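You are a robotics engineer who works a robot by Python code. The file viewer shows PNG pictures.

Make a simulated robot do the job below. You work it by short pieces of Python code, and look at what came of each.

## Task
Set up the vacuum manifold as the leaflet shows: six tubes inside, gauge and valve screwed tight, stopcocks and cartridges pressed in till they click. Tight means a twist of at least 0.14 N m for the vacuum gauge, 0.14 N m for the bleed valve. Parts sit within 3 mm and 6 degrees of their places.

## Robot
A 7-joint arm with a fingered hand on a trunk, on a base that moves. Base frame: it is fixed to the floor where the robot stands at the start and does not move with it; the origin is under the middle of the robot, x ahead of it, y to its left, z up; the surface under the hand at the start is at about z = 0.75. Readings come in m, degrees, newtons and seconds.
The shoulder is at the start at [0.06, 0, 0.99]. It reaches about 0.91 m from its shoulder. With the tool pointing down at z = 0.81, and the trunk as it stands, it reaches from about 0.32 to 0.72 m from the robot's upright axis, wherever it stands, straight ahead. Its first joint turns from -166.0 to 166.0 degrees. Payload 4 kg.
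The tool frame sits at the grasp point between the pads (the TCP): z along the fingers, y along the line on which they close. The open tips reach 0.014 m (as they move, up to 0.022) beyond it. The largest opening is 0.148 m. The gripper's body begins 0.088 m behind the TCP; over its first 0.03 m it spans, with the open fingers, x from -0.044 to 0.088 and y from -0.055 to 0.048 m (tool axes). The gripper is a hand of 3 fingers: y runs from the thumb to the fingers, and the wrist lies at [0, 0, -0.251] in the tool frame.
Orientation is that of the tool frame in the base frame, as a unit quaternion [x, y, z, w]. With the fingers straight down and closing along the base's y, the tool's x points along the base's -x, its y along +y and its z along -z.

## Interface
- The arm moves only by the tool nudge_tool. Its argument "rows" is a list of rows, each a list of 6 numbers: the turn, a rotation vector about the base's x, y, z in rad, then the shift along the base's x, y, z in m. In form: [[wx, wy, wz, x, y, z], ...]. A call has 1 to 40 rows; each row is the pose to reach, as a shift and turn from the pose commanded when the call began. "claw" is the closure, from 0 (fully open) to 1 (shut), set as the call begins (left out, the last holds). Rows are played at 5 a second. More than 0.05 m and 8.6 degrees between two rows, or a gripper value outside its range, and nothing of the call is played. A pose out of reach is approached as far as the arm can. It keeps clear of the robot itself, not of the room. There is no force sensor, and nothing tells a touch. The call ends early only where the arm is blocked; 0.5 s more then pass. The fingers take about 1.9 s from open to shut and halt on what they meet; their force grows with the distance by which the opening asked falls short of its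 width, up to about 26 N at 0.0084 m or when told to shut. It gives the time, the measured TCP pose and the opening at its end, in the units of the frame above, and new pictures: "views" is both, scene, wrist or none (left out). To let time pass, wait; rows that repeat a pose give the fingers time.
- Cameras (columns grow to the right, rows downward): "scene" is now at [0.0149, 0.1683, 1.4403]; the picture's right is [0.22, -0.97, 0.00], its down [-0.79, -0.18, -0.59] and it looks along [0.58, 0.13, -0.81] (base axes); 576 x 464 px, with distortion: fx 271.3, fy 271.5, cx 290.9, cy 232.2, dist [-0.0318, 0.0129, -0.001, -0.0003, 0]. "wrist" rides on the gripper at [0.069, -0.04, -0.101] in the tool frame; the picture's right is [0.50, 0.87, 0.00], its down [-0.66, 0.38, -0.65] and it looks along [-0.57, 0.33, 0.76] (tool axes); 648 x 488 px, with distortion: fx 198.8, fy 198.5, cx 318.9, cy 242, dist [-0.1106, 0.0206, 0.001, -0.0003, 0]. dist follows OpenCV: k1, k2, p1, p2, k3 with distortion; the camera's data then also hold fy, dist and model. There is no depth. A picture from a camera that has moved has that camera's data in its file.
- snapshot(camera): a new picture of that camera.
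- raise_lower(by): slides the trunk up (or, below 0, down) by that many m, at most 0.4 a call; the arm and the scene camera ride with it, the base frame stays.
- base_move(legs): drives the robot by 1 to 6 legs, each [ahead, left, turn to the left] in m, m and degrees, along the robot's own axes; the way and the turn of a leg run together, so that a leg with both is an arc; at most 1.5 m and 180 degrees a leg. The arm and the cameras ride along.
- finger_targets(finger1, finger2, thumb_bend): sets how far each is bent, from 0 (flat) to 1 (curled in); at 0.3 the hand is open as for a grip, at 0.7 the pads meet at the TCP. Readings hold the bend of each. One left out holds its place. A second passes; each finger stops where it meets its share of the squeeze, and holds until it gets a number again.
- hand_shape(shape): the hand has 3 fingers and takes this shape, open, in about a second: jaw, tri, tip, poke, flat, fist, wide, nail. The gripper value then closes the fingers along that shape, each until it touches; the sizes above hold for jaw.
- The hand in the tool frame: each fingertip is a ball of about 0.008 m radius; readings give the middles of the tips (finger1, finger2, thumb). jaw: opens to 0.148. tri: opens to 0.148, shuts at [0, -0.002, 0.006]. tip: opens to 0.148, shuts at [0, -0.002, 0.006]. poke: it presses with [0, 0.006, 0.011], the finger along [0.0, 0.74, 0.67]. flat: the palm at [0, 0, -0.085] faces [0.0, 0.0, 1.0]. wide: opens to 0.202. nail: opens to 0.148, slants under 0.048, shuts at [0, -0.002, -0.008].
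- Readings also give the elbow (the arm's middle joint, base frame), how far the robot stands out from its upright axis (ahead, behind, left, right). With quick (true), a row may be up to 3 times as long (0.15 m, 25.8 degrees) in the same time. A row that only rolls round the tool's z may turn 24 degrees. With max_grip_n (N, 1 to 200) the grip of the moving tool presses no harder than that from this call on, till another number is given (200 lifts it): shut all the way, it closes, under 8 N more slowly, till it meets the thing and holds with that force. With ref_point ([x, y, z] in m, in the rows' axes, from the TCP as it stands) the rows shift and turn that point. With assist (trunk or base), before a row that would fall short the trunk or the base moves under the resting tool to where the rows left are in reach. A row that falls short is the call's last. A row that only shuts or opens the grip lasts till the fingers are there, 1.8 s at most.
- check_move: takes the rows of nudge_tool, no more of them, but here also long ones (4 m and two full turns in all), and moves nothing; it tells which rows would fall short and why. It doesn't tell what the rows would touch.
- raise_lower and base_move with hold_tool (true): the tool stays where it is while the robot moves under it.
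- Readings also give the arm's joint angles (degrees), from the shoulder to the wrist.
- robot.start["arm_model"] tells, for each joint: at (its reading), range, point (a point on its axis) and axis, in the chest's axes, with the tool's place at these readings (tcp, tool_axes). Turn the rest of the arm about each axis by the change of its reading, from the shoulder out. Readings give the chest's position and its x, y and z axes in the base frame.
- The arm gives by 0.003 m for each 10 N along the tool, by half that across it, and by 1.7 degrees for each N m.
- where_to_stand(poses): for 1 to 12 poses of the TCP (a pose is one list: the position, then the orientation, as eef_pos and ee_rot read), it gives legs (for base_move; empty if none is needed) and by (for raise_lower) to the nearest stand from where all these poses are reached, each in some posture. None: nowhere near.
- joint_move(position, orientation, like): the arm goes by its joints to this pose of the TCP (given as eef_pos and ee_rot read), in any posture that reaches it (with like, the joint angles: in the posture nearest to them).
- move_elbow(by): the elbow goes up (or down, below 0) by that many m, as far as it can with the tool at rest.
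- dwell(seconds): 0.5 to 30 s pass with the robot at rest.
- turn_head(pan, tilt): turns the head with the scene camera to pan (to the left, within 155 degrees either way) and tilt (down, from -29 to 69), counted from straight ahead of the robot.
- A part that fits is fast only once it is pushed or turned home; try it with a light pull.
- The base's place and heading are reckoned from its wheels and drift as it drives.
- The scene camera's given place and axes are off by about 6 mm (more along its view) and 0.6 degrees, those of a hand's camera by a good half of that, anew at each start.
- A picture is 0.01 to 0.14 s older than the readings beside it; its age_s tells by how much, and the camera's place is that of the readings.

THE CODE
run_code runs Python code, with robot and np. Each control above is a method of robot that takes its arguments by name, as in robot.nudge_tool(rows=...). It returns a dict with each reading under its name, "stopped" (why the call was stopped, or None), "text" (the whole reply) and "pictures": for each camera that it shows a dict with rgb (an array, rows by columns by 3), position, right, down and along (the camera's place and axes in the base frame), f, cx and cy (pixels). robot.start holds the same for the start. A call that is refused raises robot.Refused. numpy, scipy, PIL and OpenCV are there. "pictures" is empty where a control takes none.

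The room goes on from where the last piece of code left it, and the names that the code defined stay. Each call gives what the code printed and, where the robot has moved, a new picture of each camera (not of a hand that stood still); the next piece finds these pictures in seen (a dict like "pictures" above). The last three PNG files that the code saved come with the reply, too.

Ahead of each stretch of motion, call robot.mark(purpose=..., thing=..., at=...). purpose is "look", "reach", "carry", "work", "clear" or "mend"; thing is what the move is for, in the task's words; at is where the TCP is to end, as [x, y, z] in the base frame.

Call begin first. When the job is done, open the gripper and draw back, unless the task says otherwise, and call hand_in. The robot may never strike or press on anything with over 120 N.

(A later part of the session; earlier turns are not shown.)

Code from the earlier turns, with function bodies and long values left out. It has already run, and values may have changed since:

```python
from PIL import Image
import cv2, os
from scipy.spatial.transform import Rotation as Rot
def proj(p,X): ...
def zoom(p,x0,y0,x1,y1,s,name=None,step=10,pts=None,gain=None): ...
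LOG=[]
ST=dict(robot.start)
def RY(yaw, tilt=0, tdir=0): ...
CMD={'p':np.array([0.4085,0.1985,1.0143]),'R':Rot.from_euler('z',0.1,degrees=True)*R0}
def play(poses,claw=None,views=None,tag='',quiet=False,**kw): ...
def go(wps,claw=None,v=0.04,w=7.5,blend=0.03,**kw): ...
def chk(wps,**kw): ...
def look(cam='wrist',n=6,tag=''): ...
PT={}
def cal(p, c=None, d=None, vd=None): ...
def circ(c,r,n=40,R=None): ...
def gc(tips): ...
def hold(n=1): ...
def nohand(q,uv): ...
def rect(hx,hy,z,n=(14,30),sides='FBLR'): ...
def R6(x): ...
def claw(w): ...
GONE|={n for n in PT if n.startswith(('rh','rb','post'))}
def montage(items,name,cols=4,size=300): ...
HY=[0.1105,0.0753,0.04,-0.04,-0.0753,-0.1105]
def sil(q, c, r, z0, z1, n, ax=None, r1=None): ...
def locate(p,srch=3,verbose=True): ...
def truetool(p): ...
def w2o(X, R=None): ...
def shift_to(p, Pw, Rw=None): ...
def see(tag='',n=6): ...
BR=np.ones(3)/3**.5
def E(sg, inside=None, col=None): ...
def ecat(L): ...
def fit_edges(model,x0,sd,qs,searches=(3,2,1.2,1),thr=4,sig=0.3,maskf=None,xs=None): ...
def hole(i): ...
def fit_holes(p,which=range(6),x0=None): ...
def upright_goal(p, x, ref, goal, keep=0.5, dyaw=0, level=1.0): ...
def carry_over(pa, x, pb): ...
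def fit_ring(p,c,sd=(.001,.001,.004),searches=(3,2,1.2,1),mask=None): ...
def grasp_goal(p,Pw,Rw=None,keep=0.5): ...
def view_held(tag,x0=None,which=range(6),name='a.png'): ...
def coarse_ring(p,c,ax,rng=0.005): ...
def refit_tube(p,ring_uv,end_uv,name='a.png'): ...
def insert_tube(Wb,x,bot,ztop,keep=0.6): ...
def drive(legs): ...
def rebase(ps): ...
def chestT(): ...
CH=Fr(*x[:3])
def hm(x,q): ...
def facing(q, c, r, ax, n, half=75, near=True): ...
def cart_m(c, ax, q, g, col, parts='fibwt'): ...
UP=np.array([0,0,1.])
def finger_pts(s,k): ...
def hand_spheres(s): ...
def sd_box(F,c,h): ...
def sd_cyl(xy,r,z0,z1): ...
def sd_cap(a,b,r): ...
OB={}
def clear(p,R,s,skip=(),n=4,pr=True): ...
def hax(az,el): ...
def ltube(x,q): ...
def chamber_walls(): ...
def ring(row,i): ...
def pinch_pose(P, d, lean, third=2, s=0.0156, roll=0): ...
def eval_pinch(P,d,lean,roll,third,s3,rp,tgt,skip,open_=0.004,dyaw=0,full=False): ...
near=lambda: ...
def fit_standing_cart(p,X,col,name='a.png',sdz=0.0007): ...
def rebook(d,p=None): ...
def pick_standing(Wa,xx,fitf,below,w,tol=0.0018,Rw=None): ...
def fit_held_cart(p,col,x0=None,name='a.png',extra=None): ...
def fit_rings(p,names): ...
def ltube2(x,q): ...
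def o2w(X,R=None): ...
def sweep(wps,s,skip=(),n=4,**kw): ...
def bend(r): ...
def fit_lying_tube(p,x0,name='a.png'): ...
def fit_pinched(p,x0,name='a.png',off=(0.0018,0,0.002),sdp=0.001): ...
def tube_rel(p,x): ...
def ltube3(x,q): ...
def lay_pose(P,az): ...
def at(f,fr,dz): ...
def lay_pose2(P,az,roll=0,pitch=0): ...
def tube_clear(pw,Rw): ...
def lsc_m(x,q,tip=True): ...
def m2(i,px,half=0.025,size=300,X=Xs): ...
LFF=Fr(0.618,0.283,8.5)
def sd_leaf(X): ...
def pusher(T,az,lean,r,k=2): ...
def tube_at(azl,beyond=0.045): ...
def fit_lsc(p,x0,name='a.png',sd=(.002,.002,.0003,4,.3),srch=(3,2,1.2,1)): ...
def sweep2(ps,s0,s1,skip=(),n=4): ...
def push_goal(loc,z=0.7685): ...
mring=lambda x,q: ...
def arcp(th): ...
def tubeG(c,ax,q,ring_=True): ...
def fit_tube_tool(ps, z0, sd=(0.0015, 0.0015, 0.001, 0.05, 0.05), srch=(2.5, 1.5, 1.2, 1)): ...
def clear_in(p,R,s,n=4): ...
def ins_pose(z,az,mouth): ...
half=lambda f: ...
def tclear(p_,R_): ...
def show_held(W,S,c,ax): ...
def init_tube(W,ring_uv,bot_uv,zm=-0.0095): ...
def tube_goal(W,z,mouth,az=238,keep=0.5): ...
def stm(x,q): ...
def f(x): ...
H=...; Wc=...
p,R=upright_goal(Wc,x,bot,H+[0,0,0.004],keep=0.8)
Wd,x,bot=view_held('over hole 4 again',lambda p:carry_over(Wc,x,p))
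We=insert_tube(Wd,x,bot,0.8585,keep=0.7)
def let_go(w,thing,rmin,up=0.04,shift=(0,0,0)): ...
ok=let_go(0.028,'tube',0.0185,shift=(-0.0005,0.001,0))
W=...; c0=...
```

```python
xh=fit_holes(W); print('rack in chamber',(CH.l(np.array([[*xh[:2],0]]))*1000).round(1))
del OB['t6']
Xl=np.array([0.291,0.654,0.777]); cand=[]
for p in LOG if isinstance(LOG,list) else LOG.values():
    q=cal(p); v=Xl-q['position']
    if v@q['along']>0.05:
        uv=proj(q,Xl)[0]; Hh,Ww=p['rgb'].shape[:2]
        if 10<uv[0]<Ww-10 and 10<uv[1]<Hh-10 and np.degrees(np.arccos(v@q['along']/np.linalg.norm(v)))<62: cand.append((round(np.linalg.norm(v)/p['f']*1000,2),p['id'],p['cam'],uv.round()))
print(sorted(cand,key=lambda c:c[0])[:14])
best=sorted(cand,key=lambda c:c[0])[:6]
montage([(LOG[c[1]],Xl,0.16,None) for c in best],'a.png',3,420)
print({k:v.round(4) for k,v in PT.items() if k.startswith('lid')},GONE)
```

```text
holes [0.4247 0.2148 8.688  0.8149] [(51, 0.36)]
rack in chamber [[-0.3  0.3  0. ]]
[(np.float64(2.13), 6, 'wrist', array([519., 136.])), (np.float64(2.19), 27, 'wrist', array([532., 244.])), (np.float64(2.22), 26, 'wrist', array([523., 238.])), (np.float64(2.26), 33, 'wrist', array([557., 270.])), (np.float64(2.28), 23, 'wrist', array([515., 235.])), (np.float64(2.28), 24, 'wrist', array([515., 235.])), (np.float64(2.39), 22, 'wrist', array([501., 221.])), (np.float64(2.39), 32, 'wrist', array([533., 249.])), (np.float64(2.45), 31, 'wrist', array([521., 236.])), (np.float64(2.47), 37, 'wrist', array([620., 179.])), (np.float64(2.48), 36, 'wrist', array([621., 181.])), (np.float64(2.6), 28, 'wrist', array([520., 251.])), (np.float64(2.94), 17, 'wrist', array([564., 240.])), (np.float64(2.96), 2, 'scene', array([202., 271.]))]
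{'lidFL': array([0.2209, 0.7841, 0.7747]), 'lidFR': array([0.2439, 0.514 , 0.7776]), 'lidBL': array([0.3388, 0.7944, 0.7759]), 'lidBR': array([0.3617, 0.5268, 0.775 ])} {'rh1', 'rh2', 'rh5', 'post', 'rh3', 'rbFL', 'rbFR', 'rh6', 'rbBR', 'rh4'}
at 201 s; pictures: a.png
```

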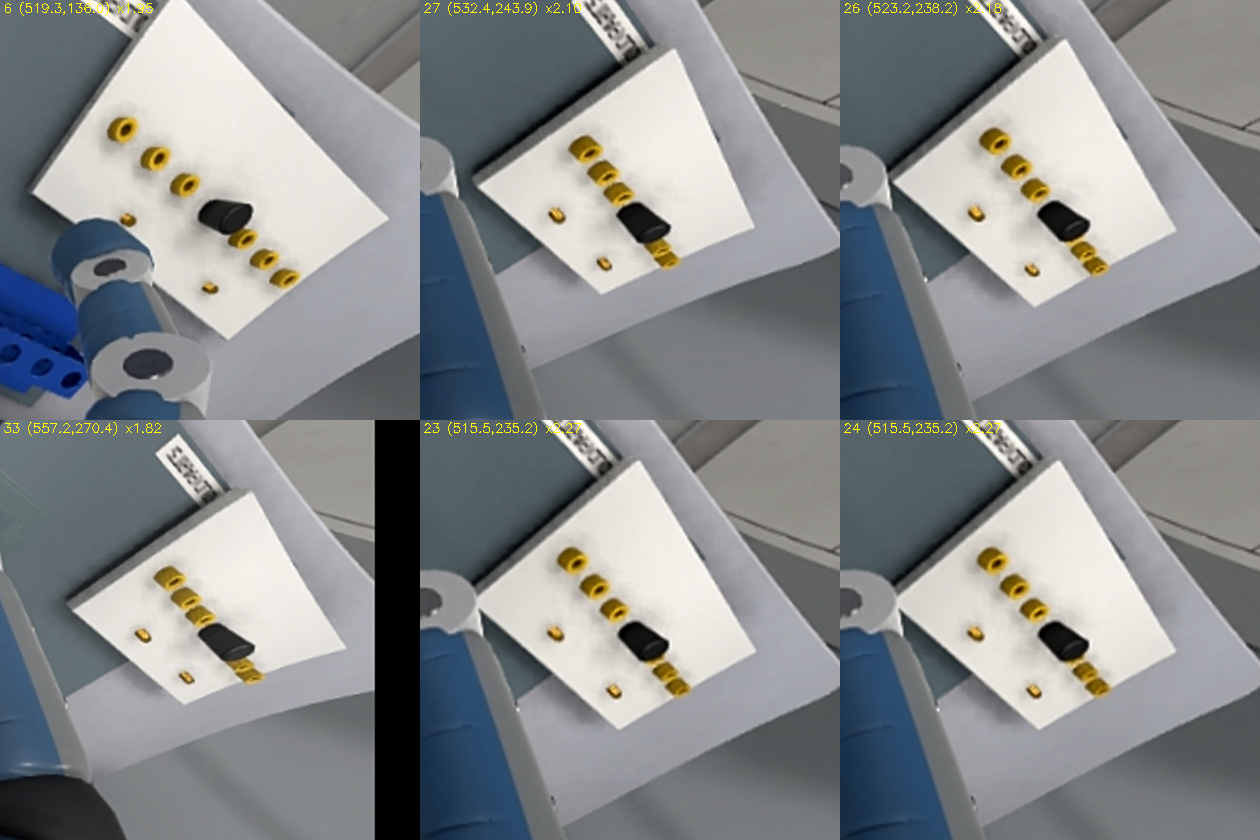

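```python
robot.mark(purpose='reach',thing='lid',at=(CMD['p']+[-0.042,0.25,0]).tolist())
r=drive([[-0.042,0.25,0]])
Wa=look('wrist',6,'stand C'); Sa=look('scene',6,'stand C'); rebase([Wa,Sa])
print('err',((w2o(truetool(Wa)[0])-CMD['p'])*1000).round(1),((np.array(ST['eef_pos'])-CMD['p'])*1000).round(1))
```

```text
stopped None chest [-0.0102  0.1397  0.9891] dyaw axes 0.08 ee 0.11 [-0.0114, 0.1377, -0.4]
cmd vs eef [ 0.8 -1.3  0.8] [-0.23 -0.06  0.14]
[13, 13] [1.8 1.4] 0.11
[13, 13] [1.8 1.4] 0.11
view 128 pts 13 med 0.19 [0.1 0.1 0.5] [-0.02  0.03  0.01]
view 129 pts 13 med 0.24 [-0.6  0.1 -0. ] [ 0.01  0.08 -0.01]
err [-0.8 -1.3  1. ] [ 0.8 -1.3  0.8]
at 203 s; pictures: scene, wrist
```

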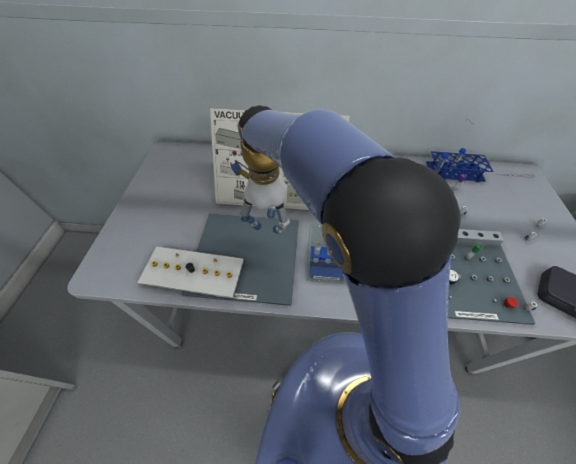

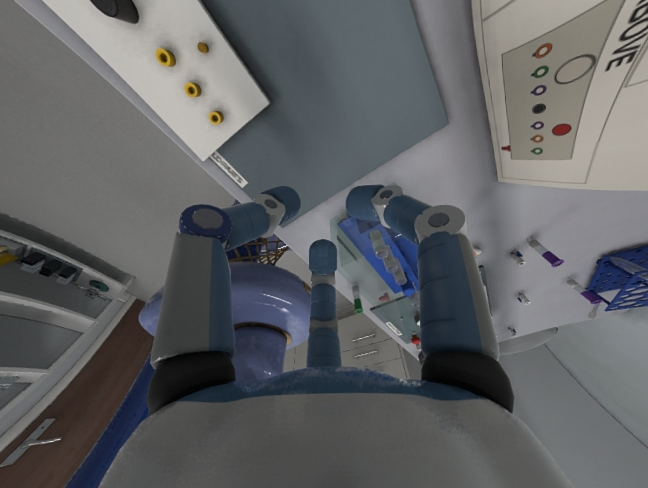

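```python
def leaf_ortho(p,y0,y1,s0,s1,res):
    q=cal(p); ys=np.arange(y1,y0,-res); ss=np.arange(s1,s0,-res); SS,YY=np.meshgrid(ss,ys,indexing='ij'); a=np.arctan(0.57)
    X=LFF.w(np.c_[(SS*np.sin(a)).ravel(),YY.ravel(),0.758+(SS*np.cos(a)).ravel()]); uv=proj(q,X).astype(np.float32)
    return cv2.remap(p['rgb'],uv[:,0].reshape(SS.shape),uv[:,1].reshape(SS.shape),cv2.INTER_CUBIC)
im=leaf_ortho(Wa,-0.01,0.22,-0.01,0.13,0.0002); Image.fromarray(np.clip(im*1.3,0,255).astype(np.uint8)).save('a.png')
Xk=np.array([0.291,0.654,0.79])
montage([(LOG[i],Xk,0.045,None) for i in (6,27,33,37,128,129,2,127)],'b.png',4,300)
```

```text
at 203 s; pictures: a.png, b.png
```

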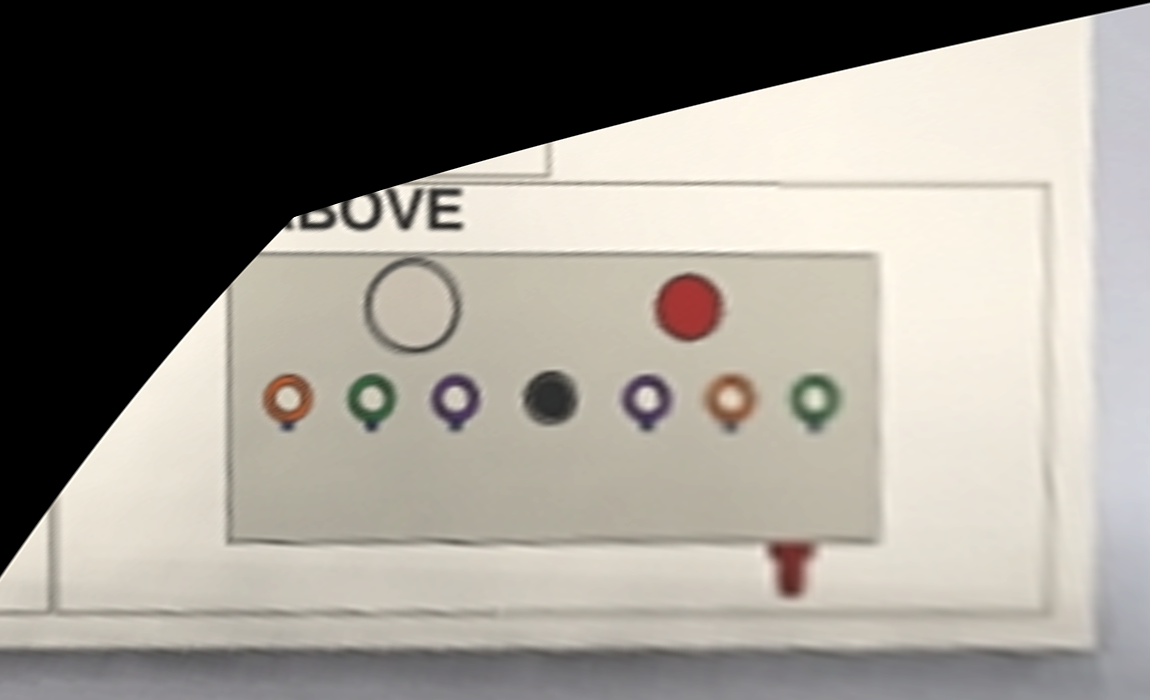

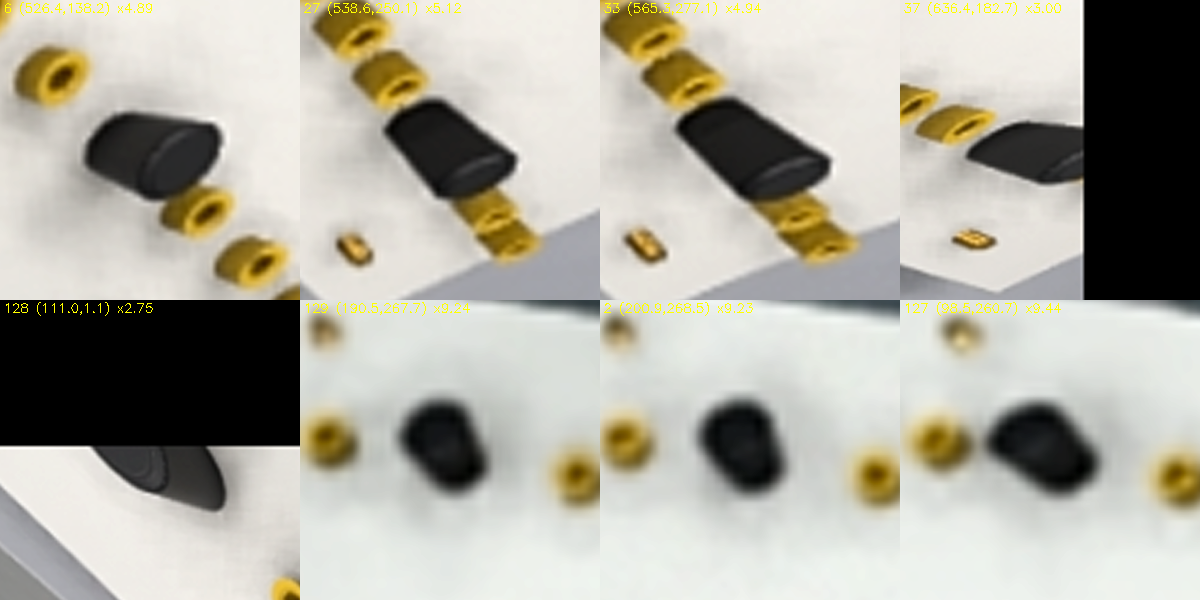

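```python
YEL=np.array([0.1,-0.3,-1.])
def lid_m(x,g,q,parts='ekps',ports=range(6)):
    hx,hy,kr0,kr1,kh,pr,ph,pi,sx,sy,sr,sh=g; R=R6(x); o=np.array(x[:3]); ax=R.apply(UP); w=lambda X:R.apply(X)+o; L=[]
    if 'e' in parts: L+=[E(tuple(w(X) for X in s),o,BR) for s in rect(hx,hy,0,(12,24))]
    if 'k' in parts:
        L+=[E(s,o+ax*kh/2,-BR) for s in sil(q,o,kr0+(kr1-kr0)*0.1,kh*0.1,kh*0.9,8,ax,kr0+(kr1-kr0)*0.9)]+[E(facing(q,o,kr0,ax,8,65),o+ax*0.01,-BR),E(facing(q,o+ax*kh,kr1,ax,10,75,False),o+ax*kh,-BR)]
    if 'p' in parts:
        for i in ports:
            c=w([0,HY[i],0]); L+=[E(facing(q,c+ax*ph,pr,ax,8,80,False),c+ax*ph,YEL),E(facing(q,c,pr,ax,8,75),c+ax*0.003,YEL)]
            if 'i' in parts: L.append(E(facing(q,c+ax*ph,pi,ax,8,70),c+ax*ph,[-1,-1,0]))
    if 's' in parts:
        for s_ in (1,-1):
            c=w([sx,s_*sy,0]); L+=[E(facing(q,c+ax*sh,sr,ax,5,75,False),c+ax*sh*0.5,YEL),E(facing(q,c,sr,ax,5,75),c+ax*sh*0.5,YEL)]
    return ecat(L)
g0=np.array([0.0605,0.135,0.0085,0.012,0.031,0.008,0.009,0.004,0.039,0.0575,0.003,0.009])
x0=np.r_[0.2913,0.6548,0.776,0,0,4.8]
ids=(6,27,33,128,129,2,127); qs=[cal(LOG[i]) for i in ids]
z,sd,st=fit_edges(lambda z,q:lid_m(z[:6],z[6:],q),np.r_[x0,g0],np.r_[.002,.002,.002,1,1,1,.001,.001,.002,.002,.003,.001,.002,1e-5,.002,.002,.001,.002],qs,searches=(2.5,1.5,1.2,1),thr=5,maskf=nohand)
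print(z.round(4),sd.round(4),st); XL=z[:6]; LG=z[6:]
montage([(LOG[i],XL[:3],0.11,lambda q:lid_m(XL,LG,q)[0]) for i in (6,27,128,129)],'a.png',2,600)
```

```text
[ 2.9130e-01  6.5580e-01  7.7510e-01 -3.8800e-02 -4.5320e-01  4.6782e+00
  5.9900e-02  1.3500e-01  8.3000e-03  1.1500e-02  3.2300e-02  5.9000e-03
  8.3000e-03  4.0000e-03  3.8300e-02  5.7500e-02  2.8000e-03  9.7000e-03] [0.     0.0001 0.0001 0.0238 0.0681 0.0197 0.     0.0001 0.0001 0.0001
 0.0002 0.0001 0.0001 0.     0.0001 0.0001 0.0001 0.0002] [(89, 0.17), (139, 0.16), (163, 0.19), (84, 0.46), (211, 0.14), (209, 0.15), (213, 0.16)]
at 203 s; pictures: a.png
```

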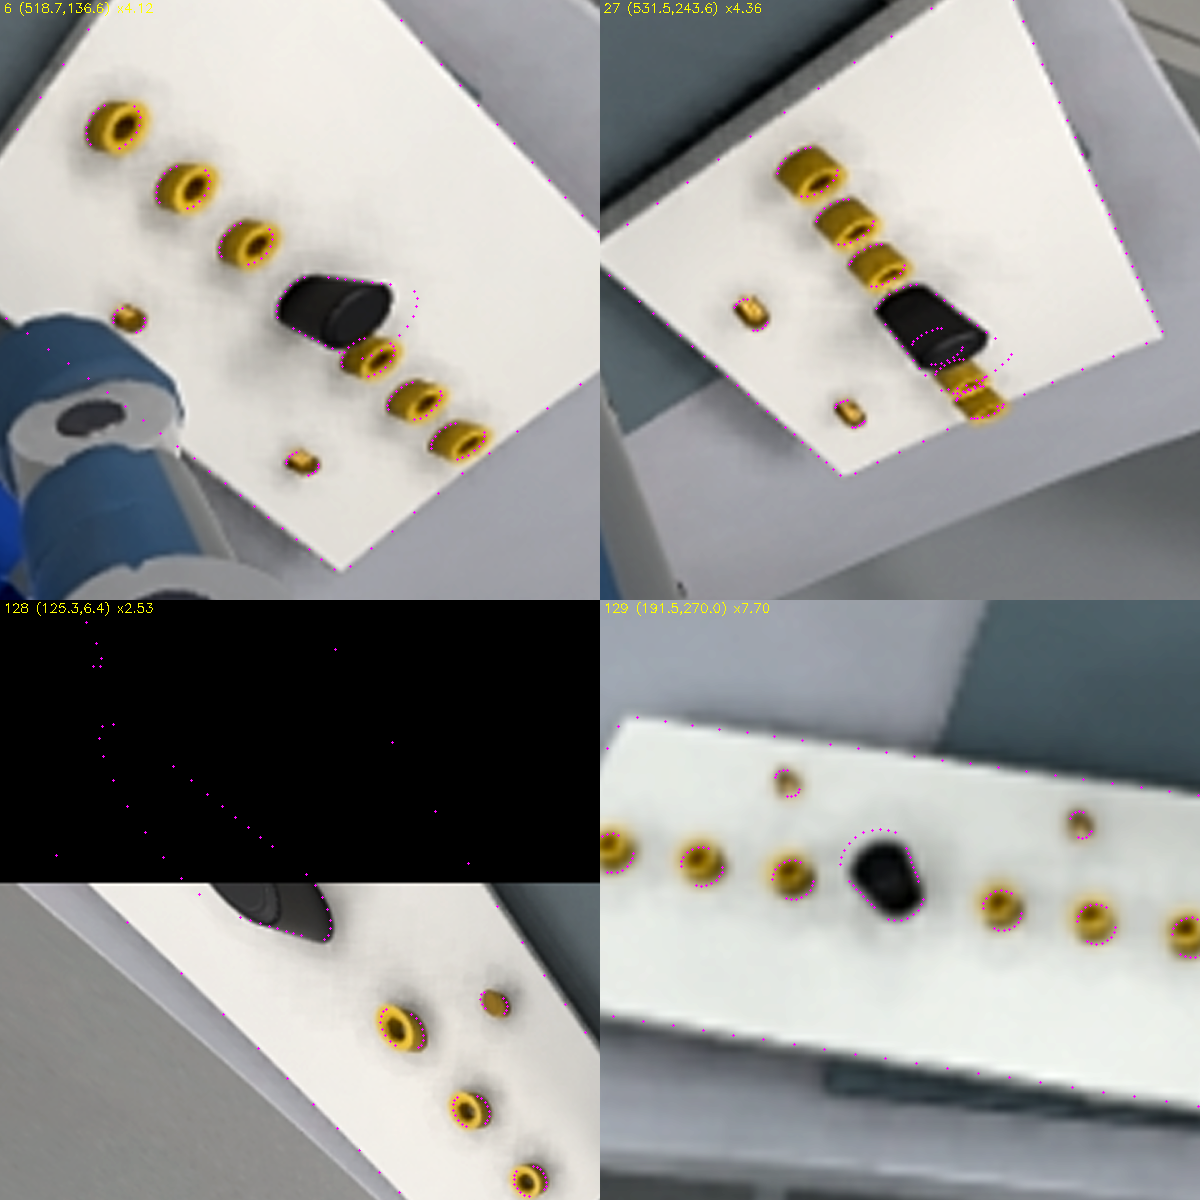

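```python
g0=np.array([0.060,0.135,0.0085,0.0108,0.0245,0.0073,0.009,0.0035,0.0383,0.0575,0.003,0.0095])
ids=(6,27,33,128,129,2); qs=[cal(LOG[i]) for i in ids]
z,sd,st=fit_edges(lambda z,q:lid_m(z[:6],z[6:],q),np.r_[XL,g0],np.r_[.002,.002,.002,1,1,1,.001,.001,.002,.002,.003,.0005,.001,1e-5,.002,.002,.001,.002],qs,searches=(1.5,1.2,1),thr=5,maskf=nohand)
print(z.round(4),sd.round(4),st); XL=z[:6]; LG=z[6:]
montage([(LOG[i],XL[:3]+[0,-0.03,0],0.085,lambda q:lid_m(XL,LG,q)[0]) for i in (6,27,128,129)],'a.png',2,600)
zoom(LOG[128],160,60,300,200,6,'b.png',20,gain=True)
```

```text
[ 2.9120e-01  6.5570e-01  7.7520e-01 -2.7370e-01 -5.6230e-01  4.7554e+00
  5.9800e-02  1.3530e-01  8.7000e-03  1.0600e-02  2.4700e-02  6.5000e-03
  9.5000e-03  3.5000e-03  3.8400e-02  5.8000e-02  3.3000e-03  9.1000e-03] [0.     0.0001 0.0001 0.0256 0.0743 0.0208 0.0001 0.0001 0.0001 0.0001
 0.0001 0.0001 0.0001 0.     0.0001 0.0001 0.0001 0.0002] [(109, 0.13), (149, 0.13), (170, 0.24), (104, 0.38), (218, 0.25), (212, 0.25)]
at 203 s; pictures: a.png, b.png
```

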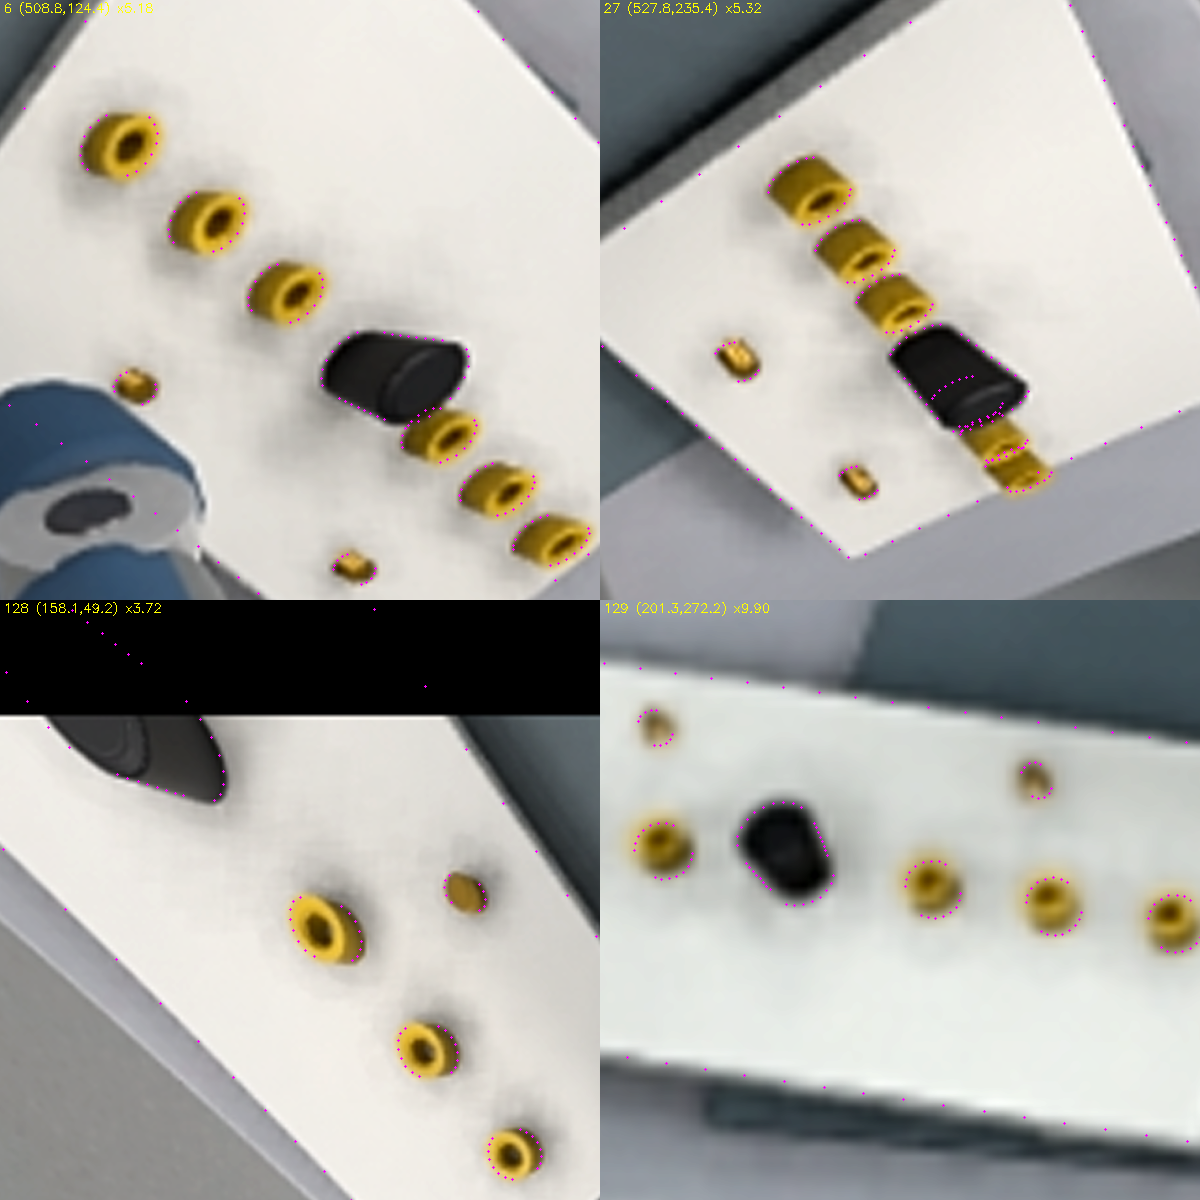

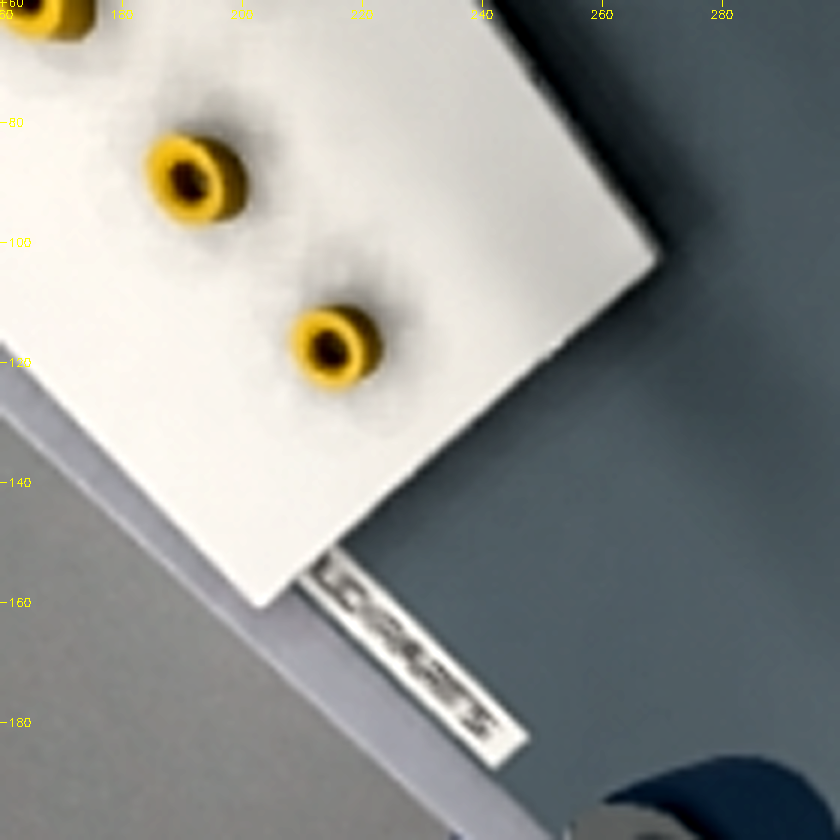

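```python
Rl=RY(-148); Pg=XL[:3]+[0,0,0.0115+0.0055]
ph,Rh=w2o(Pg+[0,0,0.04],Rl); c0=CMD['p'].copy()
robot.mark(purpose='reach',thing='lid',at=w2o(Pg).tolist())
wps=[(ph+[0.02,-0.04,0.05],Rh),(ph,Rh,0.02)]; print(chk(wps)[:80])
go(wps,claw=claw(0.038),v=0.04,blend=0.025)
W=see('over lid',6); S=look('scene',4); locate(S)
def fit_lid(ps,x0,sd=(.002,.002,.001,.7,.7,1),name='a.png',srch=(3,2,1.2,1),parts='ekps',ports=range(6)):
    qs=[cal(p) for p in ps]; x,s,st=fit_edges(lambda x,q:lid_m(x,LG,q,parts,ports),x0,sd,qs,searches=srch,thr=5,maskf=nohand)
    tp,tR=truetool(ps[0]); print('lid',x.round(4),st,'in tool',(tR.inv().apply(x[:3]-tp)*1000).round(1),'err',((w2o(tp)-ps[0]['cmd'][0])*1000).round(1))
    if name: zoom(ps[0],60,0,600,370,2.2,name,40,pts=proj(qs[0],lid_m(x,LG,qs[0],parts,ports)[0]))
    return x
x=fit_lid([W],XL)
```

```text
every row is in reach
fingertips at the last pose, as now bent (base frame): [[0
t 205.8 cmd [0.2904 0.6538 0.8322] err mm [1.  0.2 1.5] deg [-0.11 -0.03  0.26] w 0.0375 J [-72.9, 46.0, -13.4, 71.9, 10.7, 63.4, 116.3] chest z 0.9891
view 130 pts 3 med 0.73 [-0.5 -0.2  0.6] [-0.01  0.06 -0.04]
view 131 pts 47 med 0.12 [-0.6  0.   0.1] [ 0.    0.08 -0.01]
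lid [ 0.2926  0.6559  0.7737 -0.0638 -0.2505  4.7365] [(156, 0.37)] in tool [ 1.3  1.1 59.5] err [-0.3  0.6  0.9]
at 206 s; pictures: scene, wrist, a.png
```

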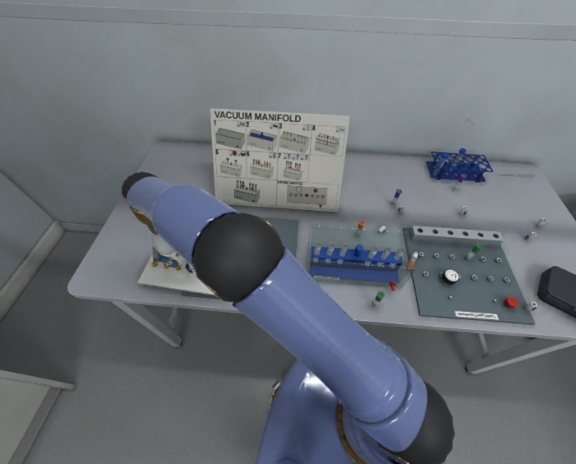

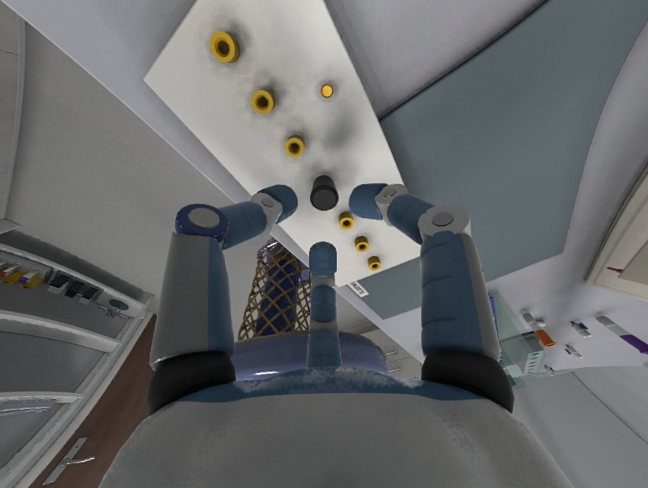

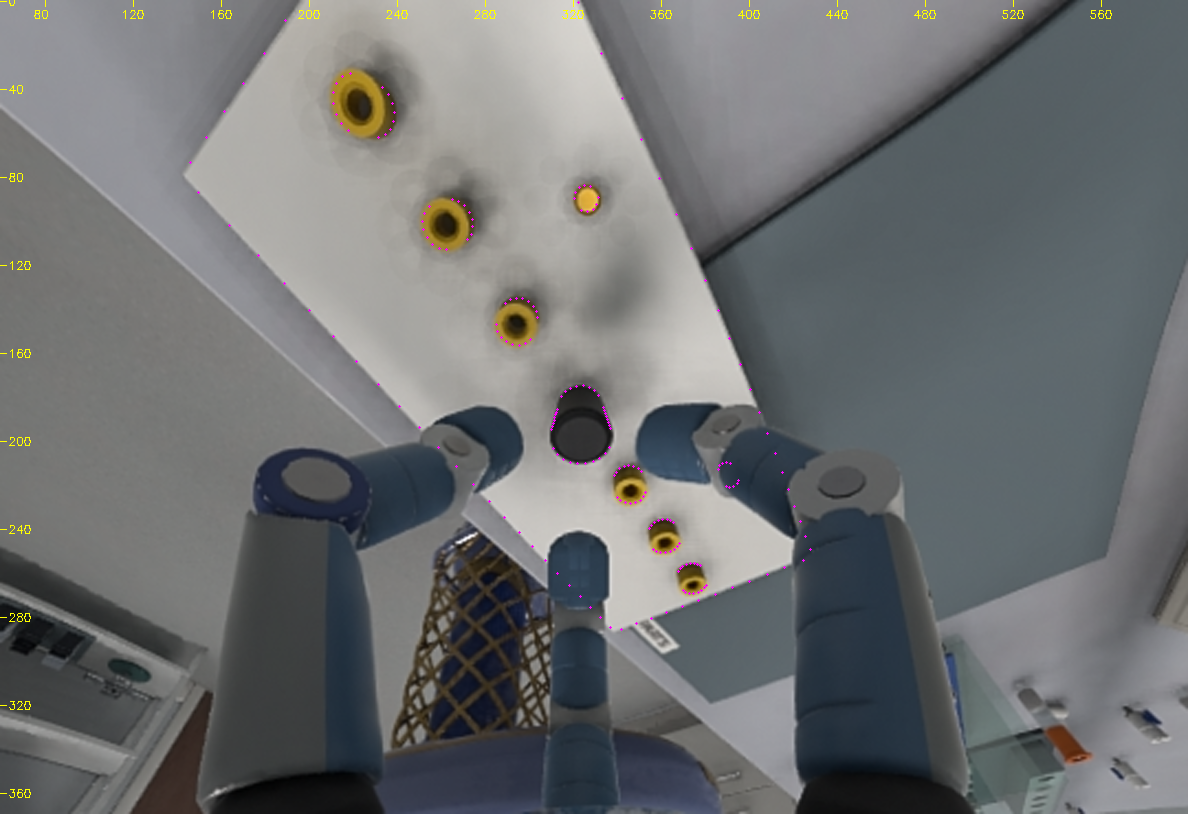

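```python
g0=LG.copy(); g0[5]=0.007; g0[7]=0.0043; g0[0]=0.06; g0[1]=0.135
z,sd,st=fit_edges(lambda z,q:lid_m(z[:6],z[6:],q,'ekpsi'),np.r_[x,g0],np.r_[.002,.002,.002,1,1,1,.0005,.0005,.001,.001,.002,.0005,.001,.0005,.001,.001,.0005,.001],[cal(W)],searches=(2,1.2,1),thr=5,maskf=nohand)
print(z.round(4),sd.round(4),st); LG=z[6:]; XL=z[:6]
zoom(W,190,20,400,290,4.5,'b.png',40,pts=proj(cal(W),lid_m(XL,LG,cal(W),'ekpsi')[0]))
Pg=XL[:3]+[0,0,0.0118+0.0058]
pc,R=grasp_goal(W,Pg,None,keep=0.5)
go([(pc+UP*0.018,R),(pc,R,0.008)],v=0.015,blend=0.004)
W2=see('at lid',5); x=fit_lid([W2],XL,srch=(2,1.2,1))
```

```text
[ 2.9250e-01  6.5590e-01  7.7390e-01  9.8000e-03 -8.0300e-02  4.5457e+00
  5.9900e-02  1.3500e-01  8.9000e-03  1.1000e-02  2.3600e-02  7.0000e-03
  9.7000e-03  3.6000e-03  3.8300e-02  5.7700e-02  3.9000e-03  9.2000e-03] [0.000e+00 0.000e+00 2.000e-04 4.910e-02 1.108e-01 2.900e-02 1.000e-04
 1.000e-04 1.000e-04 1.000e-04 3.000e-04 0.000e+00 2.000e-04 1.000e-04
 1.000e-04 1.000e-04 1.000e-04 1.000e-03] [(217, 0.13)]
t 207.2 cmd [0.2918 0.6537 0.791 ] err mm [0.8 0.6 2.6] deg [0.   0.   0.15] w 0.0375 J [-72.5, 49.2, -12.8, 73.7, 11.3, 58.3, 115.7] chest z 0.9891
view 132 pts 3 med 2.34 [-0.6  0.7  0.5] [ 0.03  0.02 -0.02]
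lid [ 0.2923  0.6556  0.7751 -0.0255 -0.3159  4.6112] [(172, 0.13)] in tool [-0.1 -0.4 17.4] err [-0.2 -0.3  1.4]
at 207 s; pictures: scene, wrist, b.png, a.png
```

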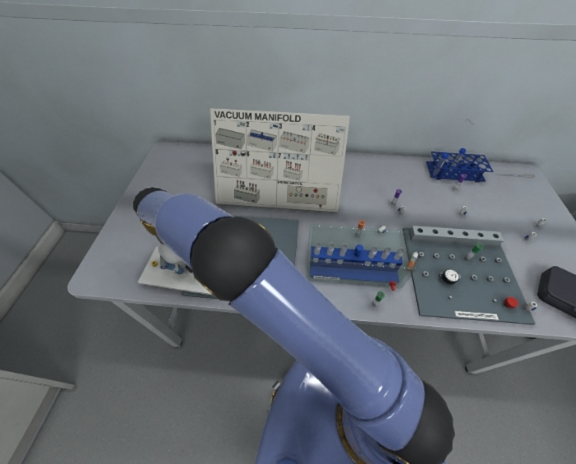

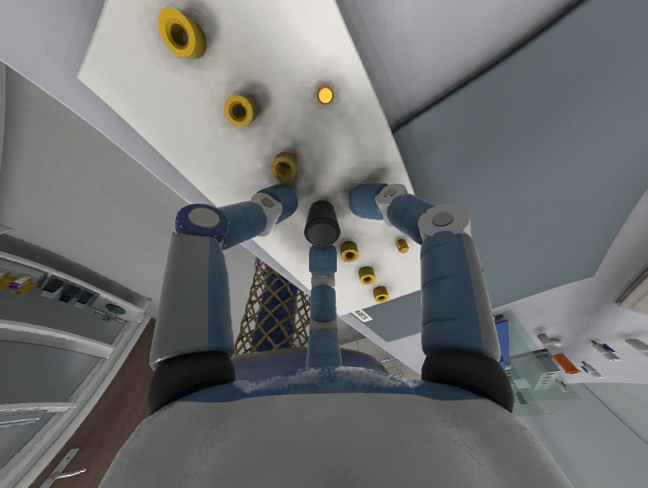

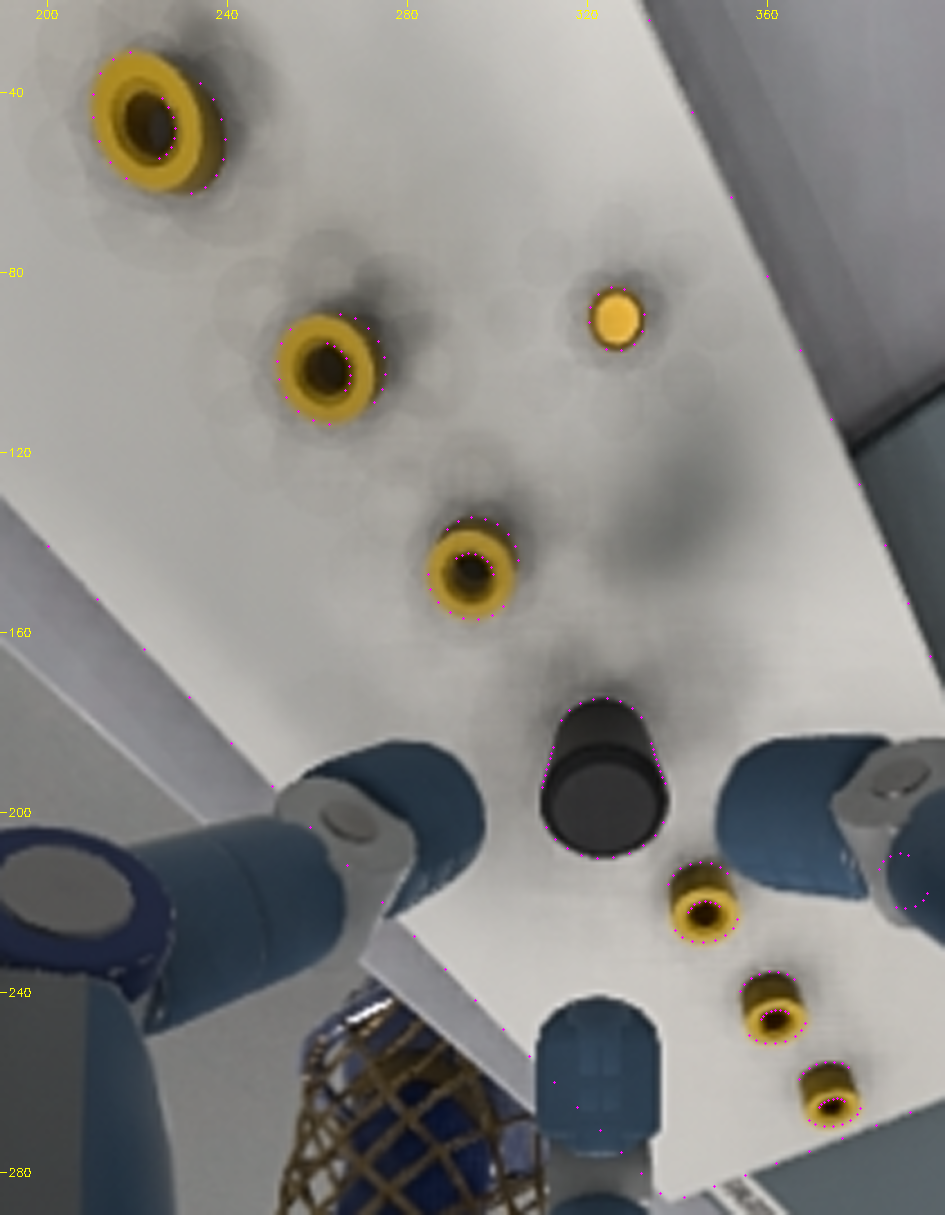

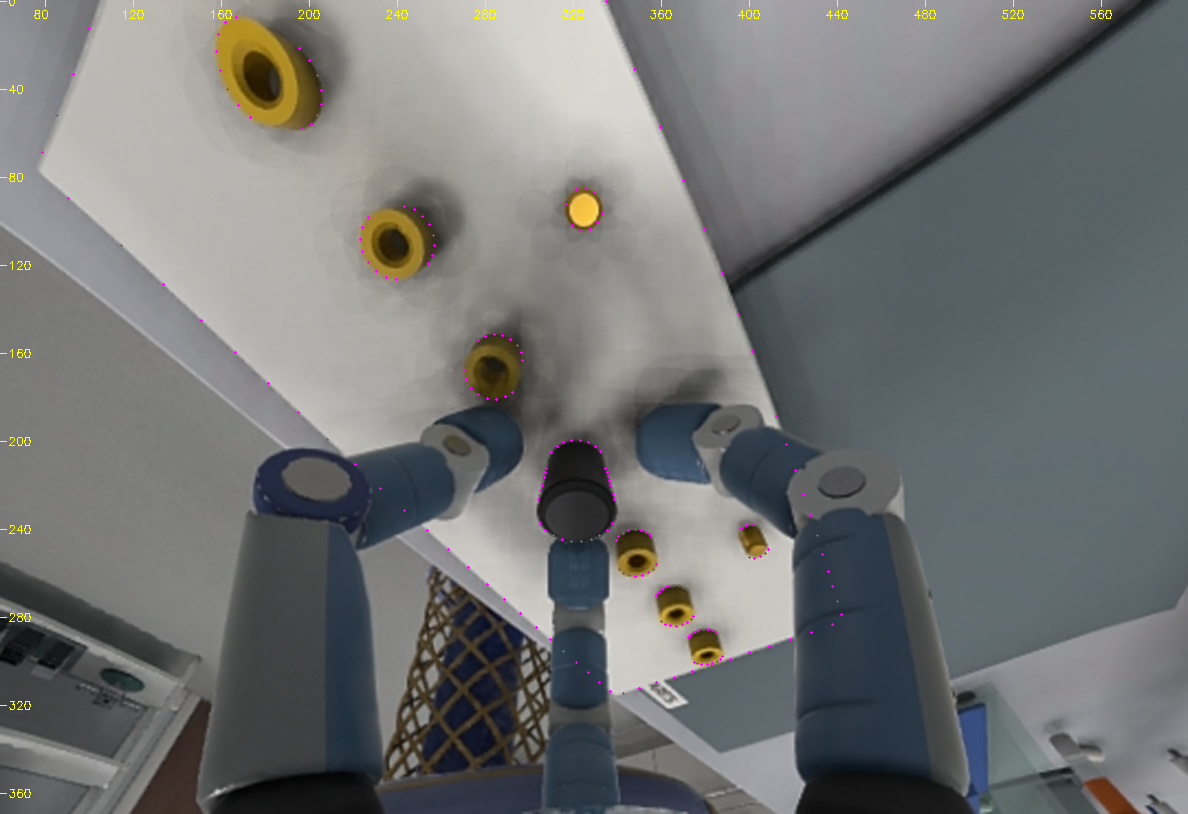

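```python
GONE|={k for k in PT if k.startswith('lid')}
XL=x
r=play(hold(1),claw=claw(0.008),max_grip_n=200); print(r['fingertips'],gc(r['fingertips']))
c0=CMD['p'].copy(); robot.mark(purpose='carry',thing='lid',at=w2o([CH.c[0],CH.c[1],0.89]).tolist())
go([(c0+[0,0,0.004],CMD['R'],0.003),(c0+[0,0,0.025],CMD['R'])],v=0.008,blend=0.002)
W3_=see('lid lifted',5); print(ST['fingertips'],gc(ST['fingertips']))
x0=XL.copy(); x0[:3]+=truetool(W3_)[0]-truetool(W2)[0]
x=fit_lid([W3_],x0,sd=(.002,.002,.003,3,3,2),srch=(6,4,2.5,1.2,1))
```

```text
t 208.9 cmd [0.2918 0.6537 0.791 ] err mm [1.  0.8 2.3] deg [0.   0.   0.26] w 0.0203 J [-72.5, 49.2, -12.8, 73.7, 11.3, 58.3, 115.7] chest z 0.9891
[[0.0124, 0.007, 0.0039], [-0.0131, 0.0082, 0.0052], [-0.0006, -0.0152, 0.0049]] (array([-0.00071821, -0.00022447]), np.float64(0.014975995166973082))
t 210.9 cmd [0.2918 0.6537 0.816 ] err mm [ 0.4  1.1 -0.2] deg [0.   0.   0.15] w 0.0203 J [-72.6, 47.3, -13.1, 72.8, 10.9, 61.1, 116.0] chest z 0.9891
view 133 pts 2 med 1.89 [-1.1  0.8 -0.6] [ 0.03  0.06 -0.03]
[[0.0132, 0.0083, 0.004], [-0.0126, 0.0082, 0.0043], [0.0, -0.014, 0.0034]] (array([0.00032863, 0.0008622 ]), np.float64(0.01486583114629398))
lid [ 0.2938  0.6552  0.7997 -0.0883  0.0501  4.2445] [(135, 0.14)] in tool [ 0.2  0.7 15.9] err [ 0.5  0.1 -0.4]
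at 211 s; pictures: scene, wrist, a.png
```

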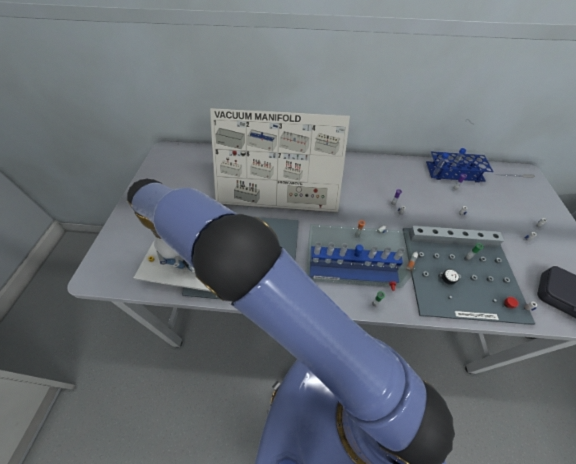

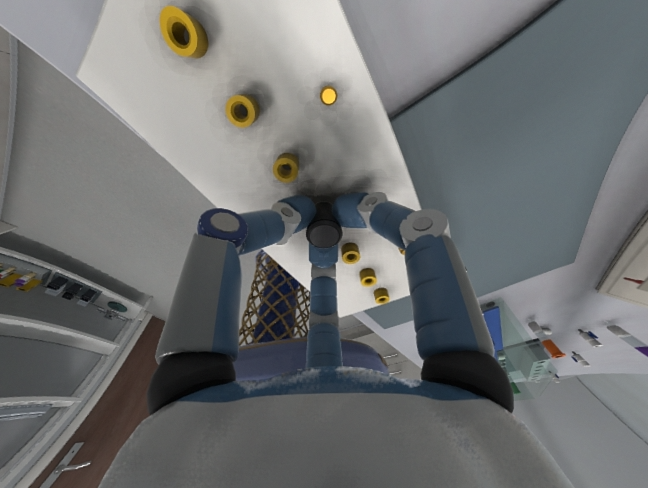

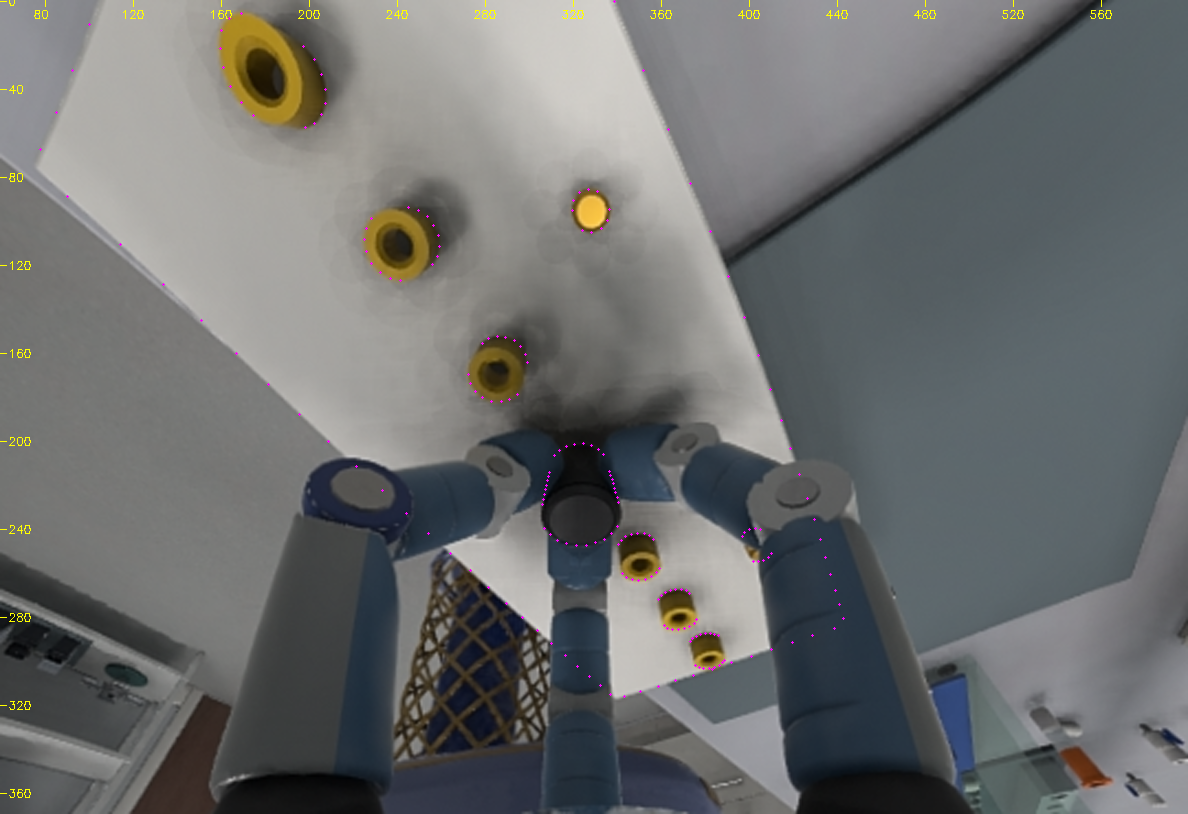

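```python
def lid_goal(W,x,des,keep=0.5):
    tp,tR=truetool(W); dR=R6(des)*R6(x).inv(); Pw=np.array(des[:3])+dR.apply(tp-x[:3]); pc,R=shift_to(W,Pw,dR*tR)
    err=w2o(tp)-W['cmd'][0]; return pc+err*(1-keep),R
def lid_carry(Wa,x,Wb):
    ta,Ra=truetool(Wa); tb,Rb=truetool(Wb); D=Rb*Ra.inv(); Rn=D*R6(x); a=Rn.apply([1,0,0]); yw=np.degrees(np.arctan2(a[1],a[0])); rv=np.degrees((Rot.from_euler('z',-yw,degrees=True)*Rn).as_rotvec())
    return np.r_[tb+D.apply(x[:3]-ta),rv[:2],yw]
des=np.r_[CH.c[:2],0.896,0,0,CH.yaw]; p1,R1=lid_goal(W3_,x,des,0.3); c0=CMD['p'].copy()
Rm=Rot.from_rotvec((R1*CMD['R'].inv()).as_rotvec()*0.4)*CMD['R']
wps=[(np.r_[c0[0]+0.03,c0[1]-0.07,p1[2]+0.016],Rm),(p1+[-0.012,0.04,0.016],R1),(p1,R1,0.012)]
print(chk(wps,v=0.028,blend=0.03)[:60]); go(wps,v=0.028,blend=0.03)
W4=see('lid over chamber',6); S=look('scene',6); locate(S); print(ST['fingertips'])
x4=fit_lid([W4],lid_carry(W3_,x,W4),sd=(.002,.002,.002,2,2,2),srch=(4,2.5,1.2,1))
qs=cal(S); rim=np.concatenate([CH.w(s[0]) for s in rect(0.0605,0.135,0.8625)])
zoom(S,290,200,430,310,8,'b.png',20,pts=proj(qs,np.r_[rim,lid_m(x4,LG,qs,'e')[0]]))
```

```text
every row is in reach
fingertips at the last pose, as now be
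t 215.7 cmd [0.4226 0.2127 0.912 ] err mm [-1.4 -1.3 -0. ] deg [ 0.01  0.07 -0.1 ] w 0.0201 J [-36.5, 10.5, -27.8, 114.9, 5.9, 55.9, 59.5] chest z 0.9891
view 134 no points
view 135 pts 40 med 0.10 [-0.6  0.   0. ] [ 0.01  0.07 -0.01]
[[0.0132, 0.0083, 0.004], [-0.0119, 0.007, 0.004], [0.0, -0.014, 0.0034]]
lid [ 0.4235  0.2129  0.8963 -0.0937  0.1928  8.7736] [(138, 0.13)] in tool [ 0.6  0.7 15.7] err [-1.7 -1.8 -0. ]
at 216 s; pictures: scene, wrist, a.png, b.png
```

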